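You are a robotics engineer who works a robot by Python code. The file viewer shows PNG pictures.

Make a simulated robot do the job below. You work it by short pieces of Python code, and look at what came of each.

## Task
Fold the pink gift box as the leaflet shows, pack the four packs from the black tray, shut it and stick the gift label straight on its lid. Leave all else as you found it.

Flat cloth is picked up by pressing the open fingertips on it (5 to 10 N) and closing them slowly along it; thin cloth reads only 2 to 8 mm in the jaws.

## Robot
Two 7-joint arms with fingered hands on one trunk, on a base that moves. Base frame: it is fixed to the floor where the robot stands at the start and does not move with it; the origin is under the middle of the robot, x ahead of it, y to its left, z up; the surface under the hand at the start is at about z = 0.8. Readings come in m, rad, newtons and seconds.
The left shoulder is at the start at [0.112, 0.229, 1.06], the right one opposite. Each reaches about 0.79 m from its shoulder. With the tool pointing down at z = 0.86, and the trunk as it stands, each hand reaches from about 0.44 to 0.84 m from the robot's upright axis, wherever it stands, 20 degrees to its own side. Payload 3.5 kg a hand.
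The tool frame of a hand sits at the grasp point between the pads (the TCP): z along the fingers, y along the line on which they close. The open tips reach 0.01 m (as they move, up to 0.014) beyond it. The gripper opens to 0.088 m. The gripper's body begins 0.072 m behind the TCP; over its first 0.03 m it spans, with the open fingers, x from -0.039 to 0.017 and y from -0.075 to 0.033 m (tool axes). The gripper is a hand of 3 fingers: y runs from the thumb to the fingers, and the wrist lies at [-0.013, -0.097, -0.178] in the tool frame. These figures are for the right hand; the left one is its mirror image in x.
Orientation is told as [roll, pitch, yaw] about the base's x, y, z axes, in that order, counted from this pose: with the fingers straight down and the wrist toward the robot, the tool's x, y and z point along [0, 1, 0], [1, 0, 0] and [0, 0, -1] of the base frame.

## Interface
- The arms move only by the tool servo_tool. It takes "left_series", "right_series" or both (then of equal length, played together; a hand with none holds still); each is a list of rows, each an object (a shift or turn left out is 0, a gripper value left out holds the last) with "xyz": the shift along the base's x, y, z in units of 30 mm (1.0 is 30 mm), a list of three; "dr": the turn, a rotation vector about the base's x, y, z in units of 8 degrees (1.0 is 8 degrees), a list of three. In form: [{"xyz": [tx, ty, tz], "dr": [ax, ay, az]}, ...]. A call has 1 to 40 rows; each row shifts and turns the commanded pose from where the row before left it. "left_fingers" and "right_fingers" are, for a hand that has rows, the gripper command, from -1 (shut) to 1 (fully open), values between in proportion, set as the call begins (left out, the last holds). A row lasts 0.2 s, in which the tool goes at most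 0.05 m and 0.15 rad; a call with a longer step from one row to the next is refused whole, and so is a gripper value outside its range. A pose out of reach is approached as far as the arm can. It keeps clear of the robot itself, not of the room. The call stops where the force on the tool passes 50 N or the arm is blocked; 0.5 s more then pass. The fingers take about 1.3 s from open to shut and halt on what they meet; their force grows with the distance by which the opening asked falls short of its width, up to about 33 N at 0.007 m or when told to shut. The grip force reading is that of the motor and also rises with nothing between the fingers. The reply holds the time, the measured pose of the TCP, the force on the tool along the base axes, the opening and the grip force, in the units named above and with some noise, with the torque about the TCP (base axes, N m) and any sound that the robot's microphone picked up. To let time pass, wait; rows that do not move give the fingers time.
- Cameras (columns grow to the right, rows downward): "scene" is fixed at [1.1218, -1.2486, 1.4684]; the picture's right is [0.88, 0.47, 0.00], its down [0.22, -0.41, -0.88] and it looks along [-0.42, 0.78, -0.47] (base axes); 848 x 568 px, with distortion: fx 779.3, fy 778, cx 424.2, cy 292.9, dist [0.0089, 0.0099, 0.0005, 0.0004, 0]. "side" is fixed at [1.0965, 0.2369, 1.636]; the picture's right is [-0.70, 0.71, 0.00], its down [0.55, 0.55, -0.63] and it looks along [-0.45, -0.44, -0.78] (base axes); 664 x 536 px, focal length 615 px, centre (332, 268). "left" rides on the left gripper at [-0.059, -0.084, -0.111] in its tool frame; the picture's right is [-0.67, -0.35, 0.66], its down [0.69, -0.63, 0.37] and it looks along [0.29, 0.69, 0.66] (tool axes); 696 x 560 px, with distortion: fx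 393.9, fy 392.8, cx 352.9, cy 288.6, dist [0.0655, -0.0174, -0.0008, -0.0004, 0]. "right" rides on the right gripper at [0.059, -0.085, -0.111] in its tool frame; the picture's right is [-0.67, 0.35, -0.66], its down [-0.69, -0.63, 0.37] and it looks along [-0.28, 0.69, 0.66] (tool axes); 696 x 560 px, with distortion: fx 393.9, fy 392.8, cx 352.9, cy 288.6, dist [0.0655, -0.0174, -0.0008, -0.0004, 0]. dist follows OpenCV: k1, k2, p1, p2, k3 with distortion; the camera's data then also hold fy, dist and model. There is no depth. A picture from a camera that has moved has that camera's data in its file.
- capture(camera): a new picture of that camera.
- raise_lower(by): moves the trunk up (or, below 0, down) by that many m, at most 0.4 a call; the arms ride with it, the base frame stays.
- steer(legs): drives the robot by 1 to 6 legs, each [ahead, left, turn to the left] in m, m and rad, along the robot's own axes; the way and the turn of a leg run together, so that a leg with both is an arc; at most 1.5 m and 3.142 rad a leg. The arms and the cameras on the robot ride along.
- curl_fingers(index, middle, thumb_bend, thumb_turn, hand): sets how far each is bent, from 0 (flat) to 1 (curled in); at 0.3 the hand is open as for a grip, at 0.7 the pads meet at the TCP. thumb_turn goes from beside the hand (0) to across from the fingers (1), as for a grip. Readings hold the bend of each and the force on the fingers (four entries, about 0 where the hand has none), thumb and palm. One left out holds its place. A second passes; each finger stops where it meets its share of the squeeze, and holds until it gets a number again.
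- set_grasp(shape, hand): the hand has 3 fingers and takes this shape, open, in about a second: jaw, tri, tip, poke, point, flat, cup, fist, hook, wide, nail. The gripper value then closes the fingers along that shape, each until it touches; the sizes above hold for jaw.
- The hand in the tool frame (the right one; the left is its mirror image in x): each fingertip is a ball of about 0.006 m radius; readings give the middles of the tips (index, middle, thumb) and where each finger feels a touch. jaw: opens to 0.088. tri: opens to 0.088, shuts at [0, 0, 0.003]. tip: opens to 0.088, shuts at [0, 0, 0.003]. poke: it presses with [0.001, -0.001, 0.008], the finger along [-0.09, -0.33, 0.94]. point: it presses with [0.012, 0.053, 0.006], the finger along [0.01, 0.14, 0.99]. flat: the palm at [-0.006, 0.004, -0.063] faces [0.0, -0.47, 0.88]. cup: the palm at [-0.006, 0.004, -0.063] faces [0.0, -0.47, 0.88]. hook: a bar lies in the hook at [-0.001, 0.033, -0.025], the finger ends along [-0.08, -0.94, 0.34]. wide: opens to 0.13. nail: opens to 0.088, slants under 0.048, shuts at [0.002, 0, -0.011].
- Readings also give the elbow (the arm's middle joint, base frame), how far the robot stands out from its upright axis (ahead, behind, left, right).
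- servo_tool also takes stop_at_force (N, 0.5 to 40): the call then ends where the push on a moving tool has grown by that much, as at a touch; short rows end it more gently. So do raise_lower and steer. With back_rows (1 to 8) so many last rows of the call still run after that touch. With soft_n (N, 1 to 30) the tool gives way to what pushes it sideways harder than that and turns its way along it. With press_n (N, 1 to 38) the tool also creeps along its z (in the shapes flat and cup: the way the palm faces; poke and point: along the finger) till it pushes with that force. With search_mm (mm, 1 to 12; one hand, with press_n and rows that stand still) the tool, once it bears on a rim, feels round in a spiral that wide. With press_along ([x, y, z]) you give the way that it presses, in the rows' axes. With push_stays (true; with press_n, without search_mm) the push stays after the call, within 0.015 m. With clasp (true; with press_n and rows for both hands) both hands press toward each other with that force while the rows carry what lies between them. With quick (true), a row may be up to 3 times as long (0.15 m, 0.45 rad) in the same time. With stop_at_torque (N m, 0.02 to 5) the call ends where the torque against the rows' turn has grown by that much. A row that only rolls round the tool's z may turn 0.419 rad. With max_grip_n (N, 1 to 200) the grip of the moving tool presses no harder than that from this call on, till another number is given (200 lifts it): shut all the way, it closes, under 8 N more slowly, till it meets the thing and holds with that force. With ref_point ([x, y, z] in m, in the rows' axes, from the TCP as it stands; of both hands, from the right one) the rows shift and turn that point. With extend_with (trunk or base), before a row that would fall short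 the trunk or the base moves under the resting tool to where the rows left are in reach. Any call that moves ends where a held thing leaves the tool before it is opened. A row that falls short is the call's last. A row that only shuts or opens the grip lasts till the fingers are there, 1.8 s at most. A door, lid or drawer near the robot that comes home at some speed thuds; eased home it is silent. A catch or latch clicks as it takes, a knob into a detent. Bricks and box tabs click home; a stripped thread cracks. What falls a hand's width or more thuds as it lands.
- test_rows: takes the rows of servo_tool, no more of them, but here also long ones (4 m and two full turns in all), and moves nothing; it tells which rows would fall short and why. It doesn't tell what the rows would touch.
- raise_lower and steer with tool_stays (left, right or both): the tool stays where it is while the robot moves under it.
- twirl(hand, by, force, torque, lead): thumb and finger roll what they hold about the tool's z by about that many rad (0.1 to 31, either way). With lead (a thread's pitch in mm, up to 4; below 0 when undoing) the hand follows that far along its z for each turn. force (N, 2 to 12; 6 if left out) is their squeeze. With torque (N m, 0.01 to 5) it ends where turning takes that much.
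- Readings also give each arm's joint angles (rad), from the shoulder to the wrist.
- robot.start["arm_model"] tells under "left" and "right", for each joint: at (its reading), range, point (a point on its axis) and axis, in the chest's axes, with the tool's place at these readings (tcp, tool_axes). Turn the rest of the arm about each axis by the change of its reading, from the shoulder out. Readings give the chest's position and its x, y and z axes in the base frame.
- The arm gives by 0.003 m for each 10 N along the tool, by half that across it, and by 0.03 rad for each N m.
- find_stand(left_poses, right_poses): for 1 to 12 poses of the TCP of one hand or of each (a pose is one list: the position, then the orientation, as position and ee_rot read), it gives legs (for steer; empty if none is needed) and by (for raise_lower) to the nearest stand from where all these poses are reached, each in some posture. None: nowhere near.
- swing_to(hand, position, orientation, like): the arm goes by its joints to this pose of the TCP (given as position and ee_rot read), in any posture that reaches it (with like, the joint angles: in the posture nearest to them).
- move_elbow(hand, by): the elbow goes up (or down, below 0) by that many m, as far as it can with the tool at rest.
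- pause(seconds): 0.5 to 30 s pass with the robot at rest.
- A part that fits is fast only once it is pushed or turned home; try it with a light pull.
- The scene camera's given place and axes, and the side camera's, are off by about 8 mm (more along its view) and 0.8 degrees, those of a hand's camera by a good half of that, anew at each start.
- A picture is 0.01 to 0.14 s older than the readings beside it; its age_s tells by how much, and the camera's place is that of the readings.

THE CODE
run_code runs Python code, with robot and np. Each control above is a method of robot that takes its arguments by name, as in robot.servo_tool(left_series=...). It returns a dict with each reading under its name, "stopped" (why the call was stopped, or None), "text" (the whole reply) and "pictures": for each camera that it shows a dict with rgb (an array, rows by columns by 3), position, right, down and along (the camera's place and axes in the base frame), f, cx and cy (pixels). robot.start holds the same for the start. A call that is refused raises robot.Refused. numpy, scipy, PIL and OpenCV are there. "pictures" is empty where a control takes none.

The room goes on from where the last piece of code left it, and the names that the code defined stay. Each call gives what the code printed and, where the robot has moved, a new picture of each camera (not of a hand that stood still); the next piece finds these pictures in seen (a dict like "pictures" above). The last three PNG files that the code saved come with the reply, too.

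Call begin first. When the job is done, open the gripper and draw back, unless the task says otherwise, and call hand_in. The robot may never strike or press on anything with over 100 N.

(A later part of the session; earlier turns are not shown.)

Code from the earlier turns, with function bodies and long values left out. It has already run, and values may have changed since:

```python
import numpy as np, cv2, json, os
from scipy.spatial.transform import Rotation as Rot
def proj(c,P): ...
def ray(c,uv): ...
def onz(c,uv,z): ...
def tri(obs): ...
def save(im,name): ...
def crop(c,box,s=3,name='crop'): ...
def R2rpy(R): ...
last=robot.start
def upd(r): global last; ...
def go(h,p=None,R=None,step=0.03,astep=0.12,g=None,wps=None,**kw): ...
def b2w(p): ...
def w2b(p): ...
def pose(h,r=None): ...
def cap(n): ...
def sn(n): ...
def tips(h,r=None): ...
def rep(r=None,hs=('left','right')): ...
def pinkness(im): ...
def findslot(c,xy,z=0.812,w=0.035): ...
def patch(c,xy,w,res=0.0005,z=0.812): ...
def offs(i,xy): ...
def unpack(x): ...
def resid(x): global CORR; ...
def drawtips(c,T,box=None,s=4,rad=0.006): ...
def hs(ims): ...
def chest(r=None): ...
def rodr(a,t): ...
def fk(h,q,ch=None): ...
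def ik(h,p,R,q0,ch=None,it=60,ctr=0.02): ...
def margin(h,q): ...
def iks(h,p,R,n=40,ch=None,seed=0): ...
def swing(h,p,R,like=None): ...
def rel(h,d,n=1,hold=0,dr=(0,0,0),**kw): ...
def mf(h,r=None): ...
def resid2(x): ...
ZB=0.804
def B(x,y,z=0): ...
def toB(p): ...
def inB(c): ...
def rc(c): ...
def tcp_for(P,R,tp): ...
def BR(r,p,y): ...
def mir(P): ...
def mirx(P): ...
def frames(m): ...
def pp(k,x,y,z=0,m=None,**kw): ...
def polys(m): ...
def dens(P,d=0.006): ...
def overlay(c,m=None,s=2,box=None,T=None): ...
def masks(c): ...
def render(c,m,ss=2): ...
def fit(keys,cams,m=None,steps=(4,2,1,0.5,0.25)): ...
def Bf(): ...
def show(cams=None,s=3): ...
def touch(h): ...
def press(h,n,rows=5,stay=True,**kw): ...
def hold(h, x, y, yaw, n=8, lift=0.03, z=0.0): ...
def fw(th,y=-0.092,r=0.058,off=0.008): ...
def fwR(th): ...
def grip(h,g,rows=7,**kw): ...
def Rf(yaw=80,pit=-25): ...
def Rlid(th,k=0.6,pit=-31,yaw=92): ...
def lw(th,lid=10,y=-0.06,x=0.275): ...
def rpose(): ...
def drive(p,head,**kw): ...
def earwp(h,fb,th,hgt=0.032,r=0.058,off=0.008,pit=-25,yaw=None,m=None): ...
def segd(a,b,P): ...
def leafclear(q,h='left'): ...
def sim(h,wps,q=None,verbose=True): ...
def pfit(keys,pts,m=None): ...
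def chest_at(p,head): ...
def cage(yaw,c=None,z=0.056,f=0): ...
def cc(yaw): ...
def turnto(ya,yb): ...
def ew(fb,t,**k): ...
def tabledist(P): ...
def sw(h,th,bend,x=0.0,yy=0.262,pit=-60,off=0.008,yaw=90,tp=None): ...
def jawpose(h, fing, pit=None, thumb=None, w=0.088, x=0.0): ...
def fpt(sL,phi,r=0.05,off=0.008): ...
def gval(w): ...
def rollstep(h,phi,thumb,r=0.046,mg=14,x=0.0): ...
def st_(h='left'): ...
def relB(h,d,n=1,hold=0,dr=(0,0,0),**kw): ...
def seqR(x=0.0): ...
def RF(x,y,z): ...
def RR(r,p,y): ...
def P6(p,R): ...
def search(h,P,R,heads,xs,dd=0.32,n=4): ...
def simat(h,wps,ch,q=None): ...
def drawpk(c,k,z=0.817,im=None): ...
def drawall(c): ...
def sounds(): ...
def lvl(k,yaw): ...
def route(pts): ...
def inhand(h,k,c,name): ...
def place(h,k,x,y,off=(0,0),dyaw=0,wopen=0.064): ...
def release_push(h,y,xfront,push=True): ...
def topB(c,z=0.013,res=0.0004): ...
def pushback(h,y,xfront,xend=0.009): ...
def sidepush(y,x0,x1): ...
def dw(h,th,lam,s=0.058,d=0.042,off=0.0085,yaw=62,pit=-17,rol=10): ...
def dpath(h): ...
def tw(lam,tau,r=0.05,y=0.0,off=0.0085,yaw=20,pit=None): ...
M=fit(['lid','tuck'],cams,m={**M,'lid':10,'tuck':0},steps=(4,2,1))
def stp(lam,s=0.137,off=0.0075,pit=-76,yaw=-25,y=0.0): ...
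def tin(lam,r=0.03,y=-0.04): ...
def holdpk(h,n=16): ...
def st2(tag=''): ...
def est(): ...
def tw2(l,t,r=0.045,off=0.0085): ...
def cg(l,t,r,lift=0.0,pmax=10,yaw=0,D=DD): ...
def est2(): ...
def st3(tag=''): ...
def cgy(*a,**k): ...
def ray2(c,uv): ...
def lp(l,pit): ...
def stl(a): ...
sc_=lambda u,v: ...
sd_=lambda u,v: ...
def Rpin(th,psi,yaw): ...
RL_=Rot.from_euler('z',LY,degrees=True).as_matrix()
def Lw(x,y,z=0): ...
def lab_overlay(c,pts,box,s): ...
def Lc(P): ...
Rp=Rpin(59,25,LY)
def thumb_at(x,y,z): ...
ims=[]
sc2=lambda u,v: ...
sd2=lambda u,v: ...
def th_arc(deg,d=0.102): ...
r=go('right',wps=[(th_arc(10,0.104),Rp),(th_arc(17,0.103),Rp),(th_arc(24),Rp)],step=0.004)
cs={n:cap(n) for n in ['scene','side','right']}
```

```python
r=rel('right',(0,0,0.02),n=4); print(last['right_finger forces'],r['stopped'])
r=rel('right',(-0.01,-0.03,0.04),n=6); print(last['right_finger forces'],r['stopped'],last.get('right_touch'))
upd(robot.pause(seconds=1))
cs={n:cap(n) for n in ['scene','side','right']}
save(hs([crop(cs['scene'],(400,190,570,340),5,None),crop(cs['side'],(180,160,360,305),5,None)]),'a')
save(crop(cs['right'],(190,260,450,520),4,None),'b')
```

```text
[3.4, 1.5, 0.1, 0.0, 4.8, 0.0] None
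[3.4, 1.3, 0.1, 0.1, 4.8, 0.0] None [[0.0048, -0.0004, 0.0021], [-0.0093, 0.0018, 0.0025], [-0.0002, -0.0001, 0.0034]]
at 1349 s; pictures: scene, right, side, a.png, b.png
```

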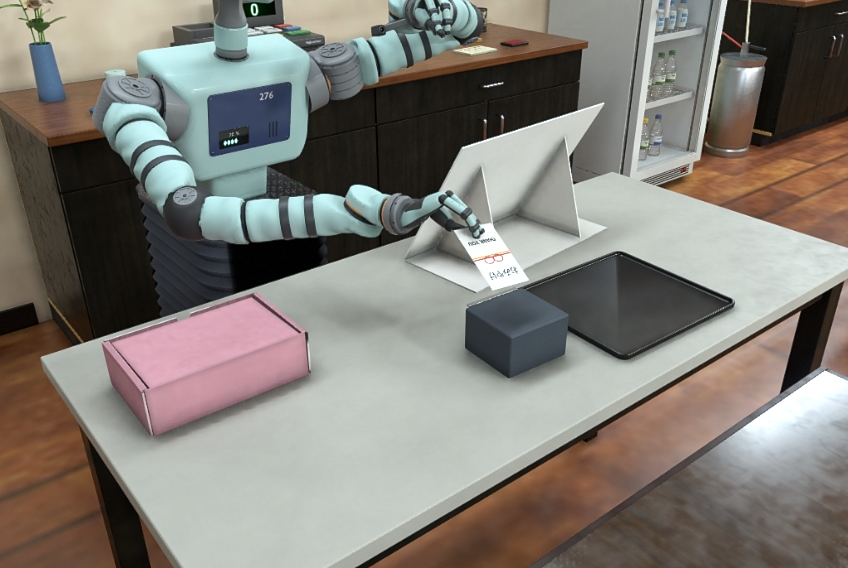

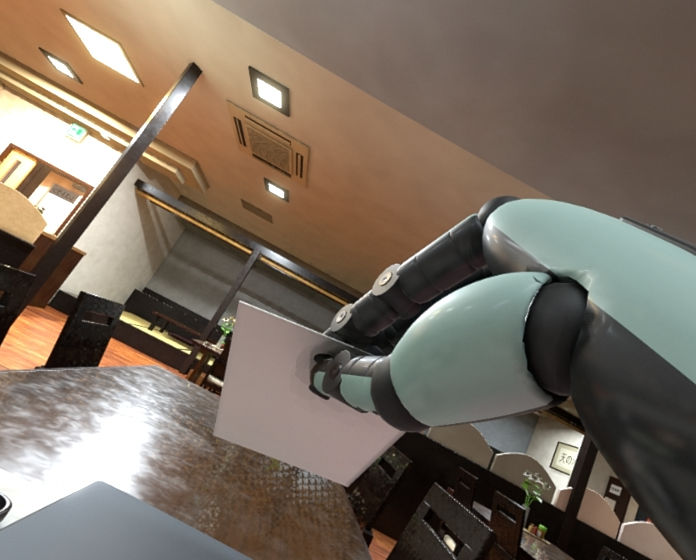

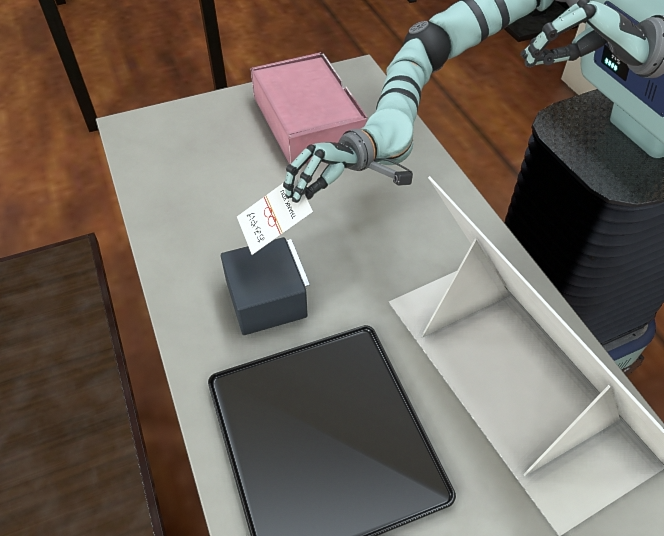

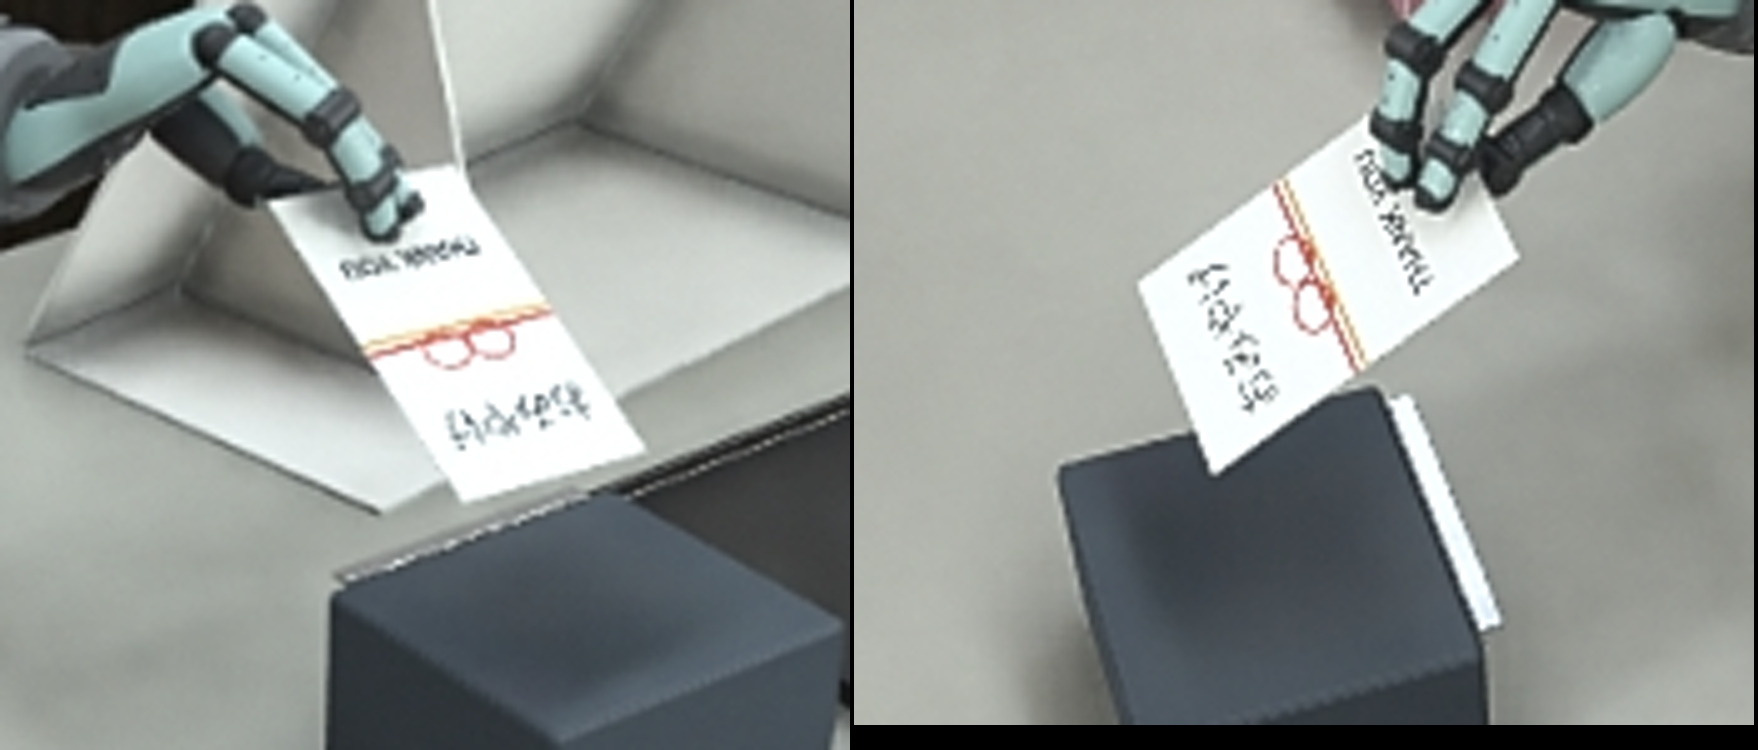

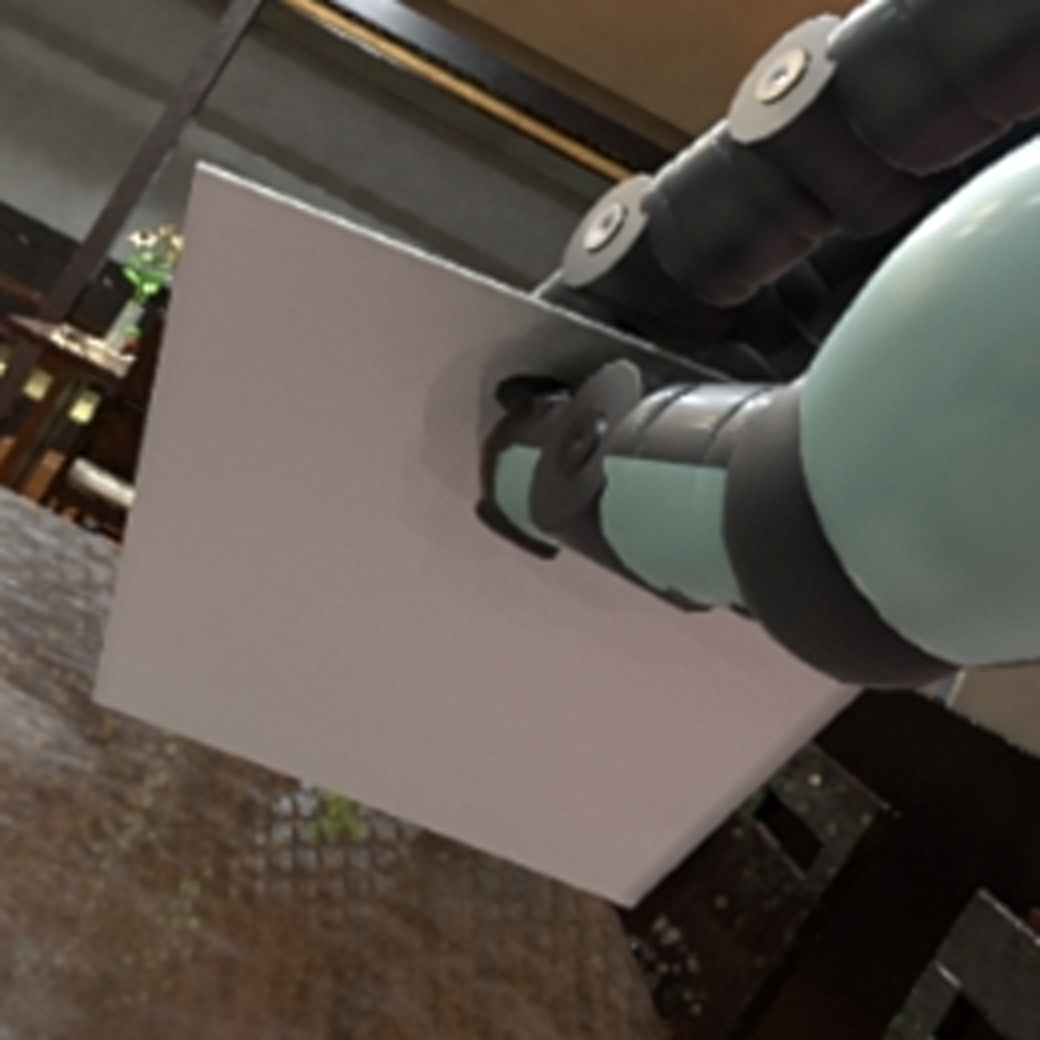

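```python
from scipy.optimize import least_squares
LL,LWd=0.1152,0.0768
LCN={'FR':(0,-LWd/2,0),'FL':(0,LWd/2,0),'BL':(LL,LWd/2,0),'BR':(LL,-LWd/2,0)}
def cr(o,s,off=0): return lambda u,v:(o[0]+(u-off+0.5)/s-0.5,o[1]+(v+0.5)/s-0.5)
def labfit(ob,p0,R_0):
    def res(x):
        Rr=Rot.from_rotvec(x[3:]).as_matrix()@R_0
        return np.concatenate([(proj(c,p0+x[:3]+Rr@np.array(LCN[k]))[0]-uv)*w for c,k,uv,w in ob])
    s=least_squares(res,np.zeros(6)); print('res',np.round(s.fun,1))
    return p0+s.x[:3],Rot.from_rotvec(s.x[3:]).as_matrix()@R_0
f1,f2,f3=cr((400,190),5),cr((180,160),5,854),cr((190,260),4)
ob=[(cs['scene'],k,f1(*u),1) for k,u in [('FR',(268,203)),('FL',(459,166)),('BL',(647,453)),('BR',(464,504))]]+[(cs['side'],k,f2(*u),1) for k,u in [('BR',(1137,286)),('BL',(1215,475)),('FL',(1519,257))]]+[(cs['right'],k,f3(*u),0.4) for k,u in [('FL',(199,165)),('BL',(95,703)),('BR',(628,908))]]
p,R=pose('right')
pl_,Rl_=labfit(ob,p,RL_@rodr((0,1,0),np.radians(31)))
print(pl_,Rot.from_matrix(Rl_).as_euler('xyz',degrees=True).round(1))
LH_p,LH_R=R.T@(pl_-p),R.T@Rl_; print('TCP in label frame',(Rl_.T@(p-pl_)).round(4))
r=go('right',p+np.array([-0.10,-0.12,0.04]),None,step=0.015); print(last['right_finger forces'],r['stopped'],b2w(last['right_elbow']).round(2))
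ok=route([(-0.575,-0.03,6),(-0.565,-0.17,6)]); rep()
```

```text
res [-0.4  0.  -1.5 -0.1 -0.4  0.8 -0.7  0.7 -0.5 -0.5 -0.7 -0.2 -0.8 -0.3 -0.9 -0.7 -0.8 -0.4 -0.7 -0.6]
[0.2086 0.237  0.9975] [-7.  32.7  1.6]
TCP in label frame [ 0.0124 -0.0008 -0.0024]
[3.5, 1.3, 0.0, 0.0, 4.9, 0.1] None [-0.16 -0.24  0.97]
robot (array([-0.5721, -0.0291]), np.float64(6.269237548924057)) None
robot (array([-0.5669, -0.1681]), np.float64(5.868167092332481)) None
t 1355.8 stopped None
left [-0.0658  0.0503  1.2405] [  0.6 -59.7 -14.9] F [-0.5  0.2  0.2] w 0.0001 g 8.0 ff [0.1, 0.0, 0.0, 0.0, 0.0, 0.0] elb [-0.41  0.35  1.18]
right [ 0.0843 -0.1815  1.0307] [ 25.5 -59.2   0.3] F [-0.5 -0.1 -0.3] w 0.0 g 4.8 ff [3.6, 1.1, 0.0, 0.1, 4.8, 0.0] elb [-0.21 -0.53  0.97]
  > right_touch: [[0.0041, -0.0006, 0.0036], [-0.01, 0.0019, 0.0023], [0.0007, -0.0002, 0.0031]]
  > stops so far: 1
at 1356 s; pictures: scene, right, left, side
```

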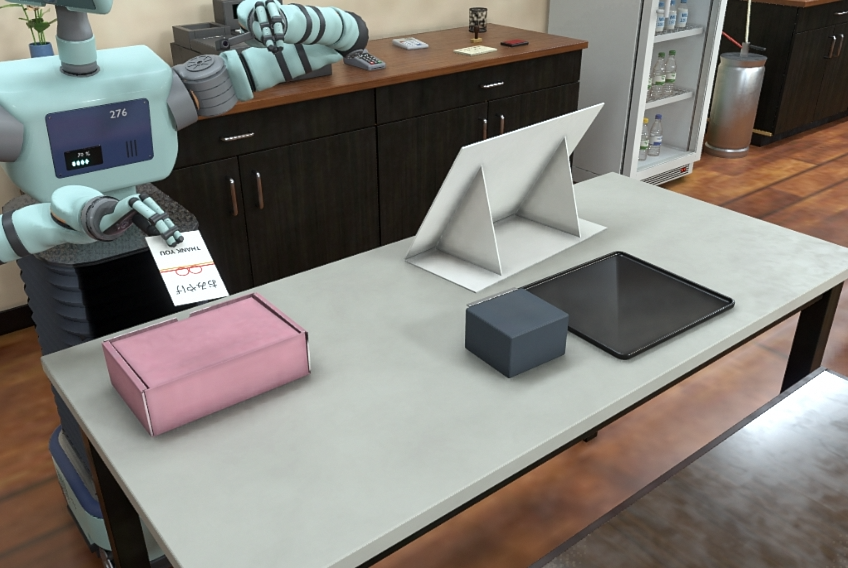

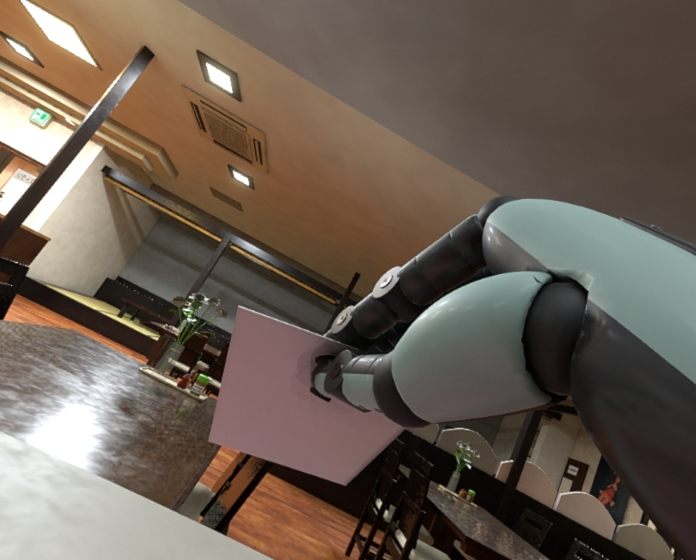

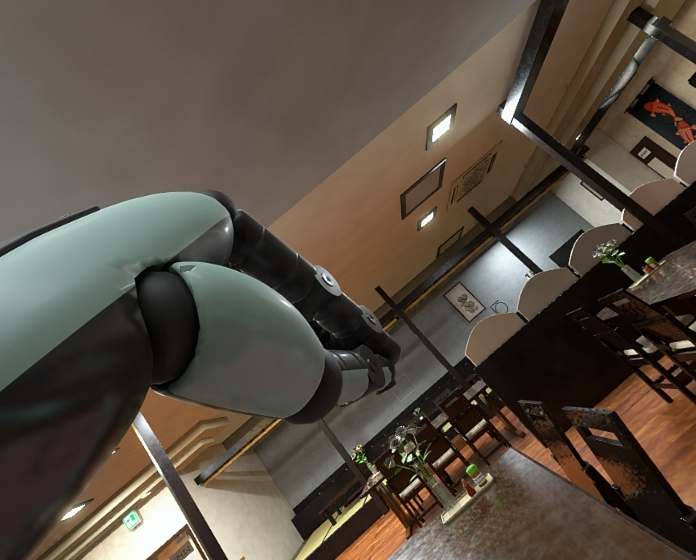

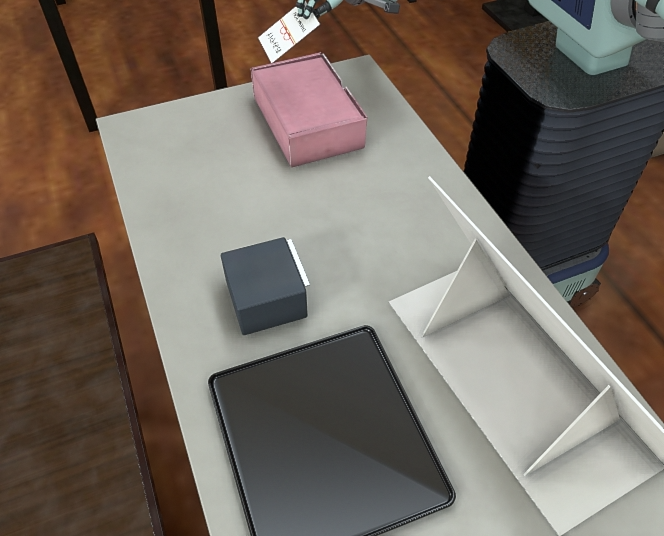

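```python
M.update(x=0.1003,y=-0.163,yaw=5.4,back=92,lid=90.5,tuck=88)
wl=[(B(-0.10,0.16,0.33),BR(0,-35,-35)),(B(-0.03,0.12,0.19),BR(0,-3,-62))]
simat('left',wl,chest())
grip('left',1,7); upd(robot.set_grasp(shape='point',hand='left'))
go('left',wps=wl,step=0.025); rep(); print(leafclear(last['left_joint angles']))
cs={n:cap(n) for n in ['scene','side','left','right']}
save(crop(cs['left'],(296,100,696,560),2,None),'a')
```

```text
[ 1.72  1.34 -1.06  2.07  1.26 -0.83  1.12] e0.000 d0.350 elb [-0.33  0.32  1.17] wr [-0.17  0.09  1.22] leaf 0.276 zmin 1.17
[ 1.75  0.83 -1.22  1.25  2.19 -1.18 -0.01] e0.000 d0.509 elb [-0.22  0.21  1.13] wr [0.01 0.05 1.17] leaf 0.196 zmin 1.13
t 1366.9 stopped None
left [ 0.0611 -0.0493  0.9937] [ -0.1  -2.8 -56.9] F [ 0.2 -0.1 -0.3] w 0.0003 g 0.0 ff [0.0, 0.0, 0.0, 0.0, 0.0, 0.0] elb [-0.23  0.21  1.13]
right [ 0.0861 -0.1812  1.0298] [ 25.4 -59.2   0.3] F [-0.2  0.5 -0.1] w 0.0 g 5.1 ff [3.5, 1.2, 0.0, 0.0, 4.7, 0.1] elb [-0.21 -0.53  0.97]
  > right_touch: [[0.0043, 0.0001, 0.0031], [-0.0103, 0.0013, 0.0027], [0.0003, -0.0002, 0.0035]]
  > left joints allow a turn about the tool's z of: [0.698, -2.618]
  > stops so far: 1
0.19715195735568658
at 1367 s; pictures: scene, left, side, a.png
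```

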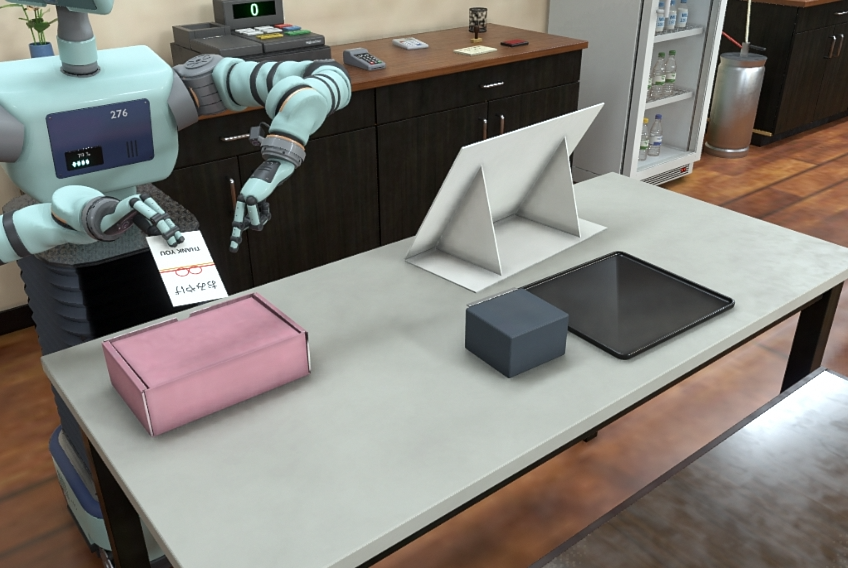

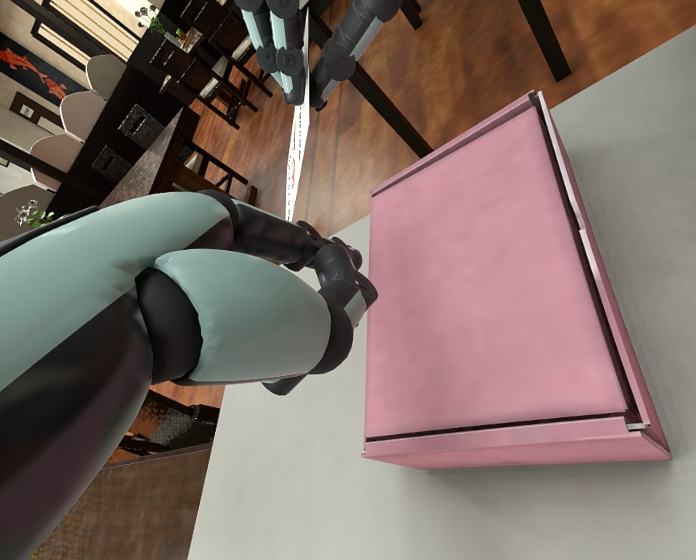

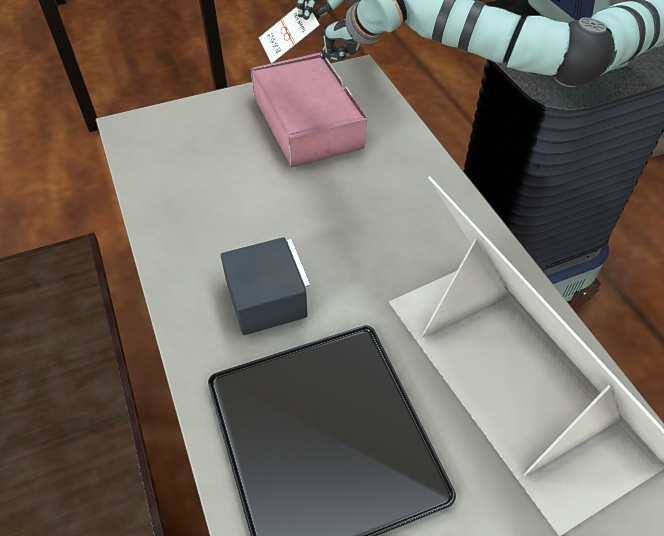

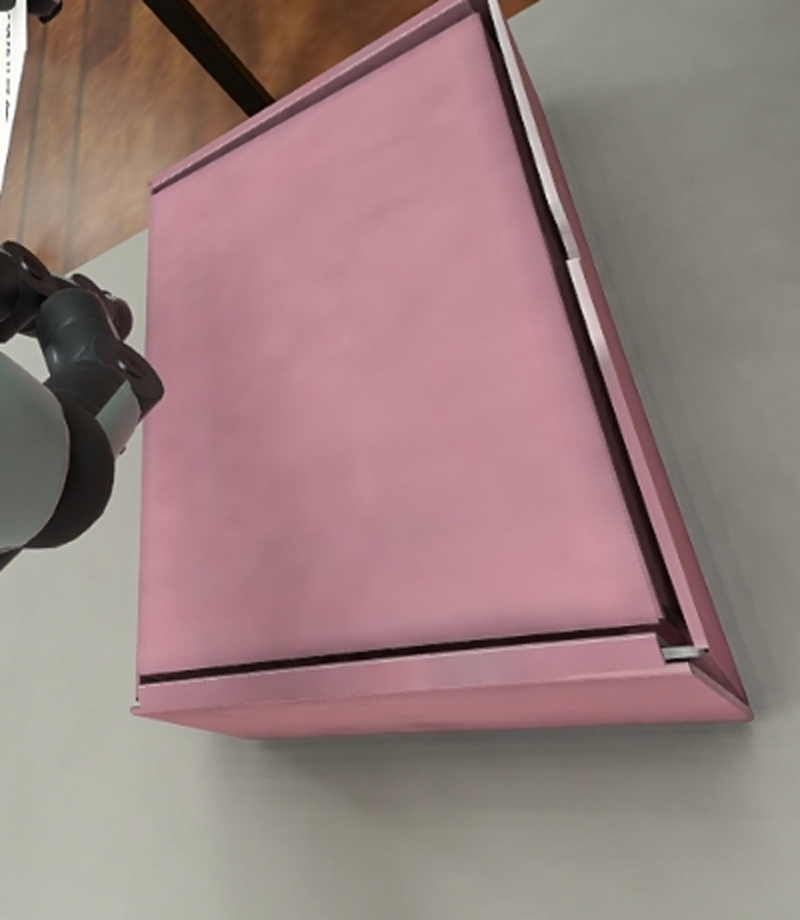

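```python
fL=cr((296,100),2)
lidc={'BL':((0.0775,0.112,0),(140,675)),'FL':((-0.0775,0.112,0),(659,617)),'FR':((-0.0775,-0.112,0),(479,13)),'BR':((0.0775,-0.112,0),(150,193))}
def lidfit(c,pts):
    def res(x):
        Rr=Rot.from_euler('xyz',[0,x[3],x[4]],degrees=True).as_matrix()
        return np.concatenate([proj(c,x[:3]+Rr@np.array(P))[0]-uv for P,uv in pts])
    s=least_squares(res,np.r_[B(0,0,0.072),-2,5.4],x_scale=[.001,.001,.001,1,1]); print(np.round(s.fun,1),toB(s.x[:3]).round(4),s.x[3:].round(2))
    return s.x[:3],Rot.from_euler('xyz',[0,s.x[3],s.x[4]],degrees=True).as_matrix()
OD,RD=lidfit(cs['left'],[(P,np.array(fL(*uv))) for P,uv in lidc.values()])
for k,(P,uv) in lidc.items(): print(k,toB(onz(cs['left'],fL(*uv),ZB+(0.0745 if k[0]=='B' else 0.067))).round(4))
print('side wall top corners',[toB(onz(cs['left'],fL(*uv),ZB+0.0745)).round(4) for uv in [(131,712),(693,663),(148,182)]])
# label in hand now
c=cs['right']; save(hs([crop(c,(190,260,450,520),3,None),crop(cs['scene'],(120,200,260,330),6,None)]),'a')
save(crop(cs['side'],(240,0,340,80),8,None),'b')
```

```text
[-0.6 -1.7  0.6  0.7 -0.6 -0.4  0.3  1.4] [-0.0031  0.0011  0.0695] [-1.94  4.8 ]
BL [[0.0728 0.1141 0.0745]]
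FL [[-0.0793  0.1136  0.067 ]]
FR [[-0.0821 -0.1091  0.067 ]]
BR [[ 0.0715 -0.1108  0.0745]]
side wall top corners [array([[0.0766, 0.1254, 0.0745]]), array([[-0.0837,  0.1255,  0.0745]]), array([[ 0.0729, -0.119 ,  0.0745]])]
at 1367 s; pictures: a.png, b.png
```

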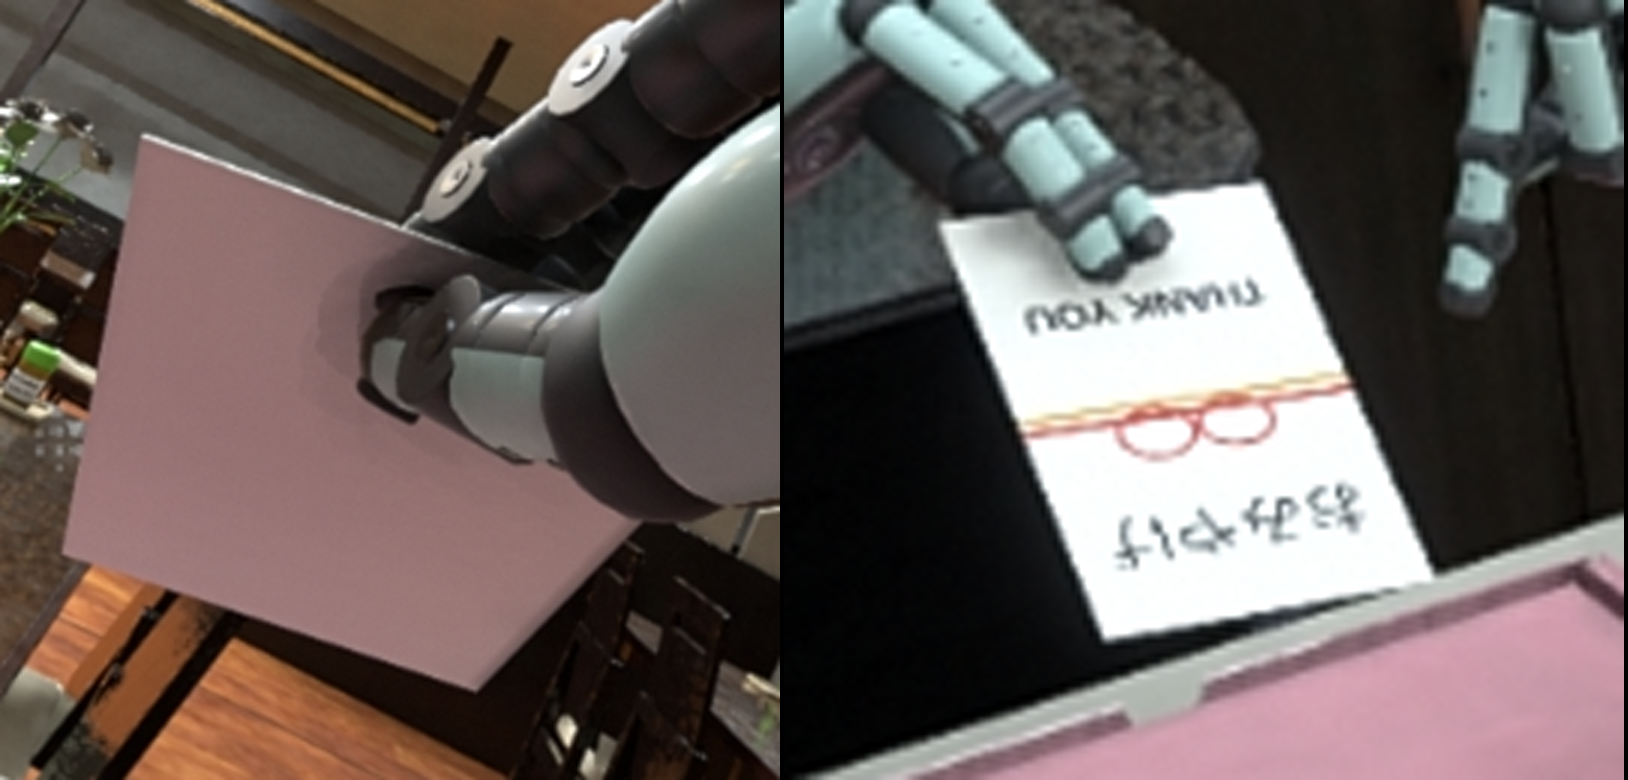

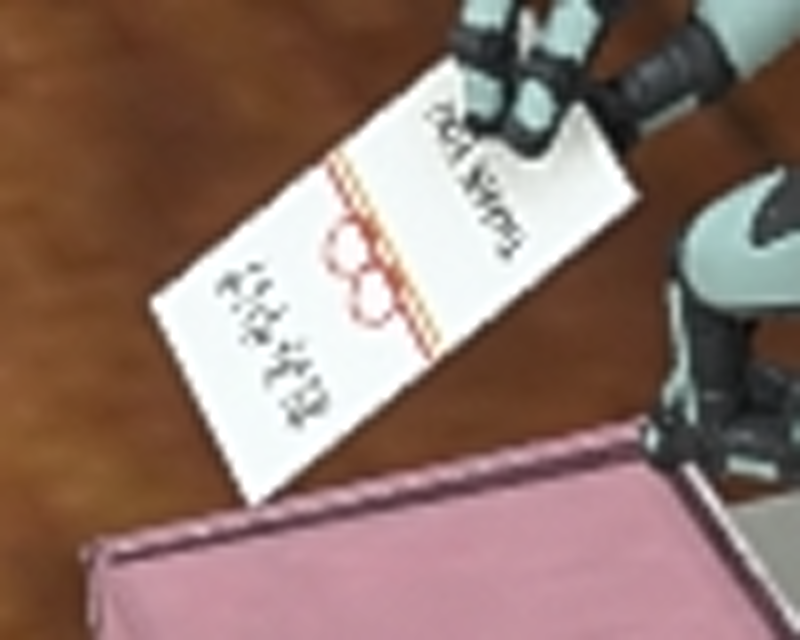

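```python
f1,f2,f3=cr((120,200),6,784),cr((240,0),8),cr((190,260),3)
ob=[(cs['scene'],k,f1(*u),1) for k,u in [('FR',(941,223)),('FL',(1264,182)),('BL',(1434,578)),('BR',(1104,642))]]+[(cs['side'],k,f2(*u),1) for k,u in [('BR',(149,301)),('BL',(252,509)),('FL',(640,196))]]+[(cs['right'],k,f3(*u),0.6) for k,u in [('FL',(143,135)),('BL',(63,554)),('BR',(476,691))]]
p,R=pose('right')
pl_,Rl_=labfit(ob,p+R@LH_p,R@LH_R)
print(pl_,Rot.from_matrix(Rl_).as_euler('xyz',degrees=True).round(1))
LH_p,LH_R=R.T@(pl_-p),R.T@Rl_; print('TCP in label frame',(Rl_.T@(p-pl_)).round(4))
TX,TY=-0.001,-0.019
def Dw(x,y,z=0): return OD+RD@np.array([x,y,z])
def toD(P): return (np.array(P)-OD)@RD
def labpose(h,tilt,dx=0,dy=0,dyaw=0):
    Rl=RD@rodr((0,0,1),np.radians(dyaw))@rodr((0,1,0),np.radians(tilt)); pl=Dw(TX+LL/2+dx,TY+dy,h)-Rl@[LL,0,0]
    Rt=Rl@LH_R.T; return pl-Rt@LH_p,Rt
pp_,RR_=labpose(0.02,34); print(toB(pp_).round(3),np.degrees(R2rpy(RR_)).round(1))
simat('right',[labpose(0.06,34),labpose(0.02,34),labpose(0,34),(pp_+[-0.012,0,-0.068],RR_),(pp_+[-0.05,0,-0.062],RR_)],chest())
r=go('right',wps=[labpose(0.06,34),labpose(0.02,34)],step=0.012,astep=0.05); rep(hs=['right'])
cs={n:cap(n) for n in ['scene','side','left','right']}
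save(hs([crop(cs['left'],(330,80,696,480),2,None),crop(cs['right'],(150,260,450,560),3,None)]),'a')
save(hs([crop(cs['scene'],(90,250,320,440),4,None),crop(cs['side'],(240,30,380,170),5,None)]),'b')
```

```text
res [-1.6 -0.3 -1.  -0.1 -0.6  1.  -0.9  0.3 -0.1 -0.  -0.7 -0.5 -1.2 -0.4 -1.  -0.4 -0.4 -0.3 -1.  -0.4]
[ 0.0768 -0.181   1.0388] [-9.5 34.  -0.8]
TCP in label frame [ 0.0127  0.0003 -0.0022]
[-0.036 -0.017  0.144] [ 41.7 -60.  -13.3]
[ 0.89  0.76 -0.78  1.96 -0.4  -1.    2.1 ] e0.000 d0.375 elb [-0.24 -0.53  0.92] wr [-0.12 -0.27  0.97] leaf 0.456 zmin 0.92
[ 0.83  0.72 -0.81  1.89 -0.56 -0.95  2.19] e0.000 d0.392 elb [-0.25 -0.52  0.9 ] wr [-0.11 -0.27  0.93] leaf 0.457 zmin 0.90
[ 0.81  0.7  -0.82  1.84 -0.64 -0.92  2.24] e0.000 d0.401 elb [-0.26 -0.52  0.9 ] wr [-0.11 -0.27  0.91] leaf 0.457 zmin 0.90
[ 0.73  0.66 -0.86  1.78 -0.84 -0.91  2.37] e0.000 d0.415 elb [-0.27 -0.52  0.87] wr [-0.13 -0.27  0.86] leaf 0.456 zmin 0.87
[ 0.66  0.68 -0.87  1.92 -0.8  -0.98  2.3 ] e0.000 d0.384 elb [-0.29 -0.53  0.87] wr [-0.16 -0.27  0.86] leaf 0.450 zmin 0.87
t 1368.9 stopped None
right [ 0.0648 -0.1828  0.9482] [ 41.8 -60.1 -13.4] F [-0.7  1.  -0.4] w 0.0 g 4.8 ff [3.6, 1.2, 0.0, 0.1, 4.7, 0.0] elb [-0.25 -0.53  0.9 ]
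  > right_touch: [[0.0043, -0.0003, 0.003], [-0.0103, 0.0008, 0.0027], [0.0012, 0.0001, 0.0028]]
  > right joints allow a turn about the tool's z of: [1.571, -2.967]
  > stops so far: 1
at 1369 s; pictures: scene, right, side, a.png, b.png
```

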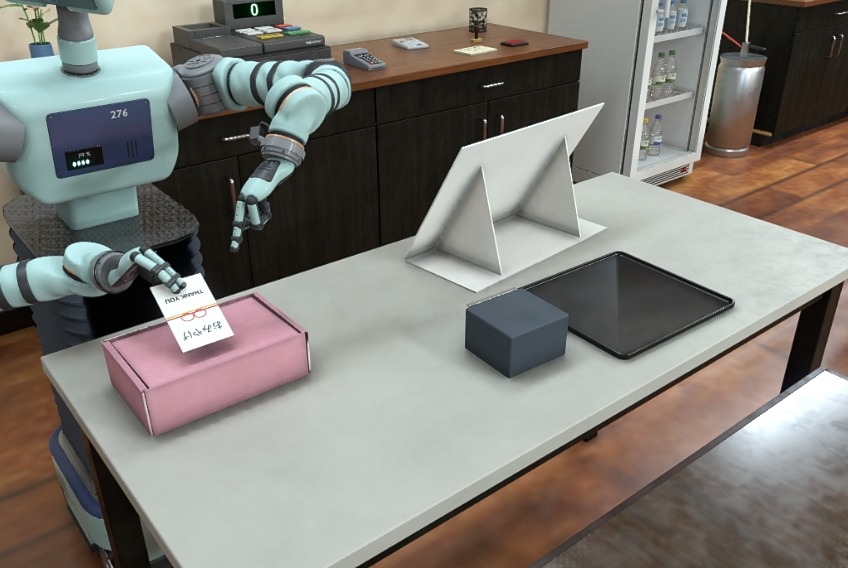

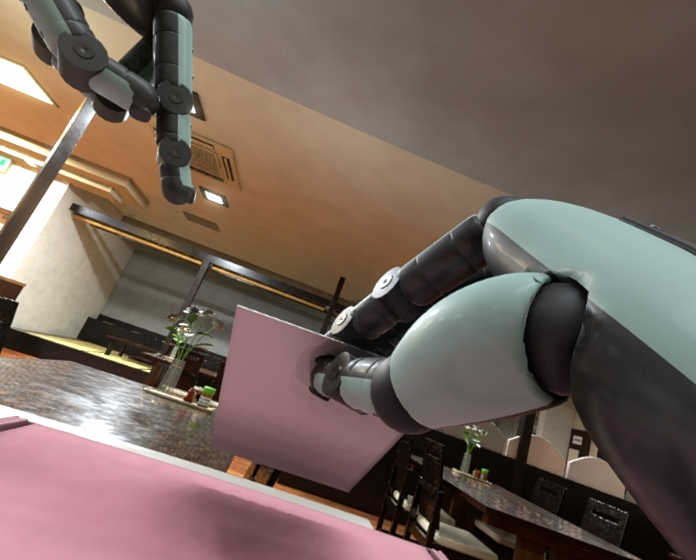

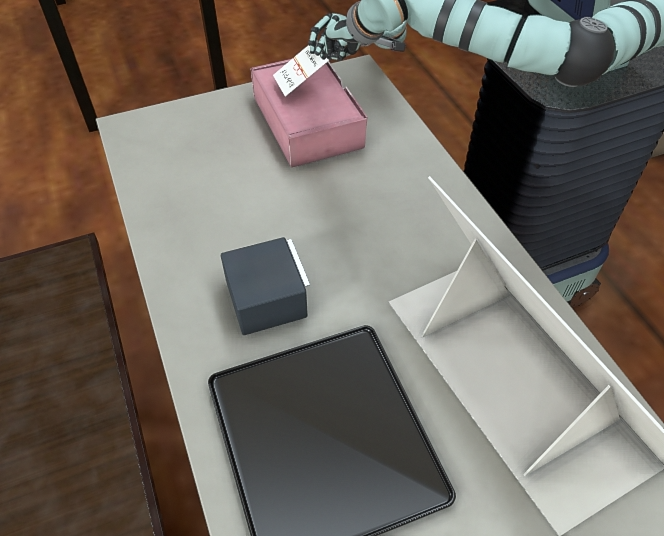

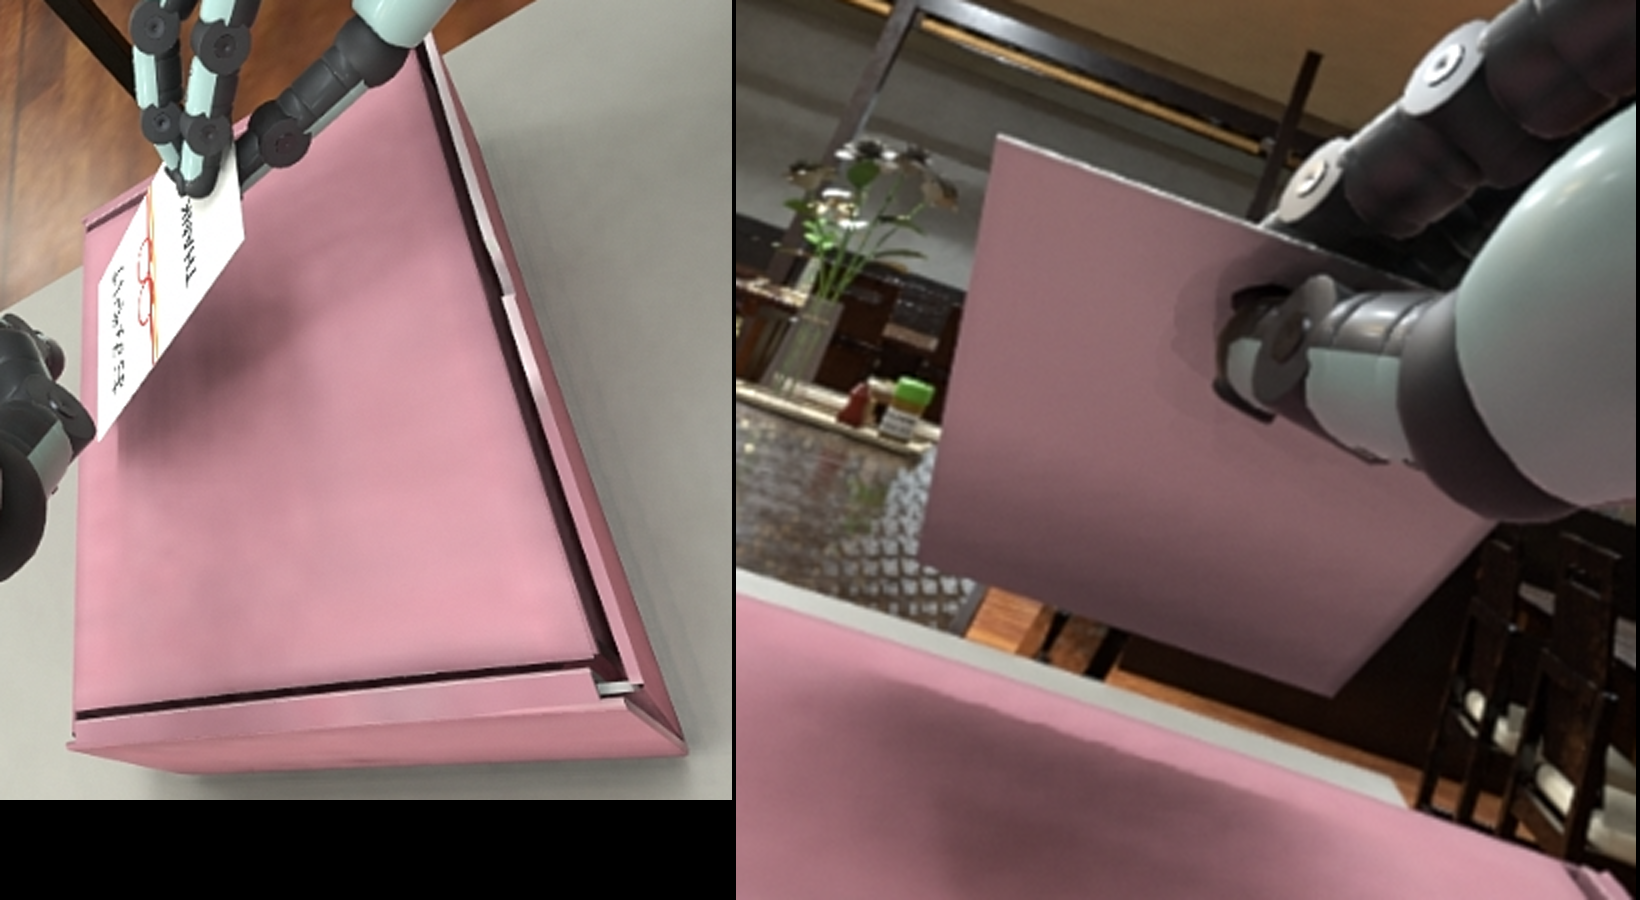

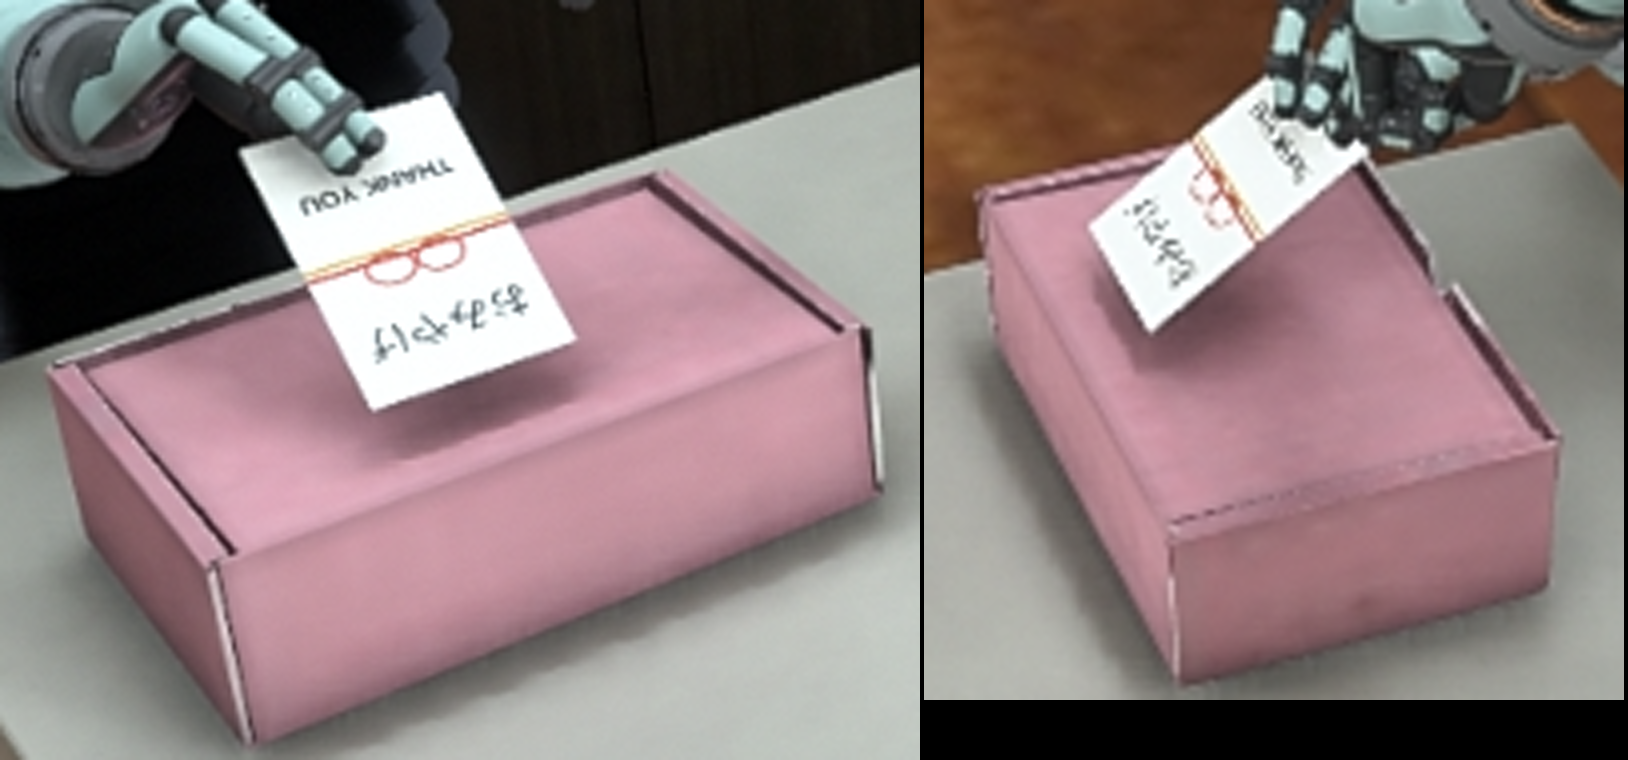

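```python
def report_lab(pl,Rl):
    Rr=RD.T@Rl; e=Rot.from_matrix(Rr).as_euler('yxz',degrees=True)
    bl,br=toD(pl+Rl@np.array(LCN['BL'])),toD(pl+Rl@np.array(LCN['BR']))
    print('BL',bl.round(4),'BR',br.round(4),'far mid err',((bl+br)/2-[TX+LL/2,TY,0]).round(4),'tilt,roll,yaw',e.round(1),'front mid',toD(pl).round(4))
fs,fd,fl,fr=cr((90,250),4),cr((240,30),5,924),cr((330,80),2),cr((150,260),3,736)
oS=[(cs['scene'],k,fs(*u),1) for k,u in [('FR',(238,147)),('FL',(442,90)),('BL',(577,341)),('BR',(373,412))]]
oD=[(cs['side'],k,fd(*u),1) for k,u in [('BR',(1087,226)),('BL',(1151,335)),('FL',(1368,152))]]
oL=[(cs['left'],k,fl(*u),1) for k,u in [('FL',(244,239)),('BL',(99,443)),('BR',(98,286))]]
oR=[(cs['right'],k,fr(*u),0.6) for k,u in [('FL',(999,135)),('BL',(918,563)),('BR',(1333,697))]]
p,R=pose('right')
for nm,ob in [('all',oS+oD+oL+oR),('hands',oL+oR),('fixed',oS+oD)]:
    print(nm); a_,b_=labfit(ob,p+R@LH_p,R@LH_R); report_lab(a_,b_)
print('lid corners seen by scene/side in lid frame')
def onD(c,uv,z=0):
    r_=ray(c,uv)[0]; n=RD[:,2]; t=((Dw(0,0,z)-c['position'])@n)/(r_@n); return toD(c['position']+t*r_)
for c_,f_,us in [(cs['scene'],fs,[(238,556),(843,331),(645,193)]),(cs['side'],fd,[(993,203),(1178,521)])]:
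    print([onD(c_,f_(*u)).round(4).tolist() for u in us])
```

```text
all
res [-0.6  1.9 -0.6  1.7 -0.5  1.7 -1.   1.3 -0.6  0.2 -1.  -0.2  0.8 -1.4 -0.5 -0.2  0.8 -0.5  0.8 -0.8 -1.  -0.8 -0.9 -0.9 -1.  -1.8]
BL [0.0546 0.0201 0.018 ] BR [ 0.0552 -0.0567  0.0191] far mid err [-0.0017  0.0007  0.0185] tilt,roll,yaw [34.5 -0.8  0.5] front mid [-0.04   -0.0181  0.0839]
hands
res [-0.7 -0.1  0.4 -0.7  0.9 -0.5 -0.2  0.9 -0.4 -0.5 -0.9 -0.9]
BL [0.0553 0.0197 0.0177] BR [ 0.0557 -0.0571  0.0183] far mid err [-0.0011  0.0003  0.018 ] tilt,roll,yaw [34.3 -0.4  0.4] front mid [-0.0397 -0.0188  0.083 ]
fixed
res [ 0.4  0.2  0.3  0.4  0.2  0.6 -0.1 -0.1 -0.2  0.  -0.4 -0.1  1.3 -1.6]
BL [0.0538 0.0218 0.0188] BR [ 0.0549 -0.055   0.0205] far mid err [-0.0022  0.0024  0.0197] tilt,roll,yaw [35.  -1.3  0.8] front mid [-0.0401 -0.0164  0.0856]
lid corners seen by scene/side in lid frame
[[0.0804, -0.1153, -0.0], [0.0771, 0.1148, -0.0], [-0.0755, 0.1099, -0.0]]
[[0.0781, -0.114, 0.0], [0.074, 0.1134, 0.0]]
at 1369 s; pictures: none, as the robot has not moved
```

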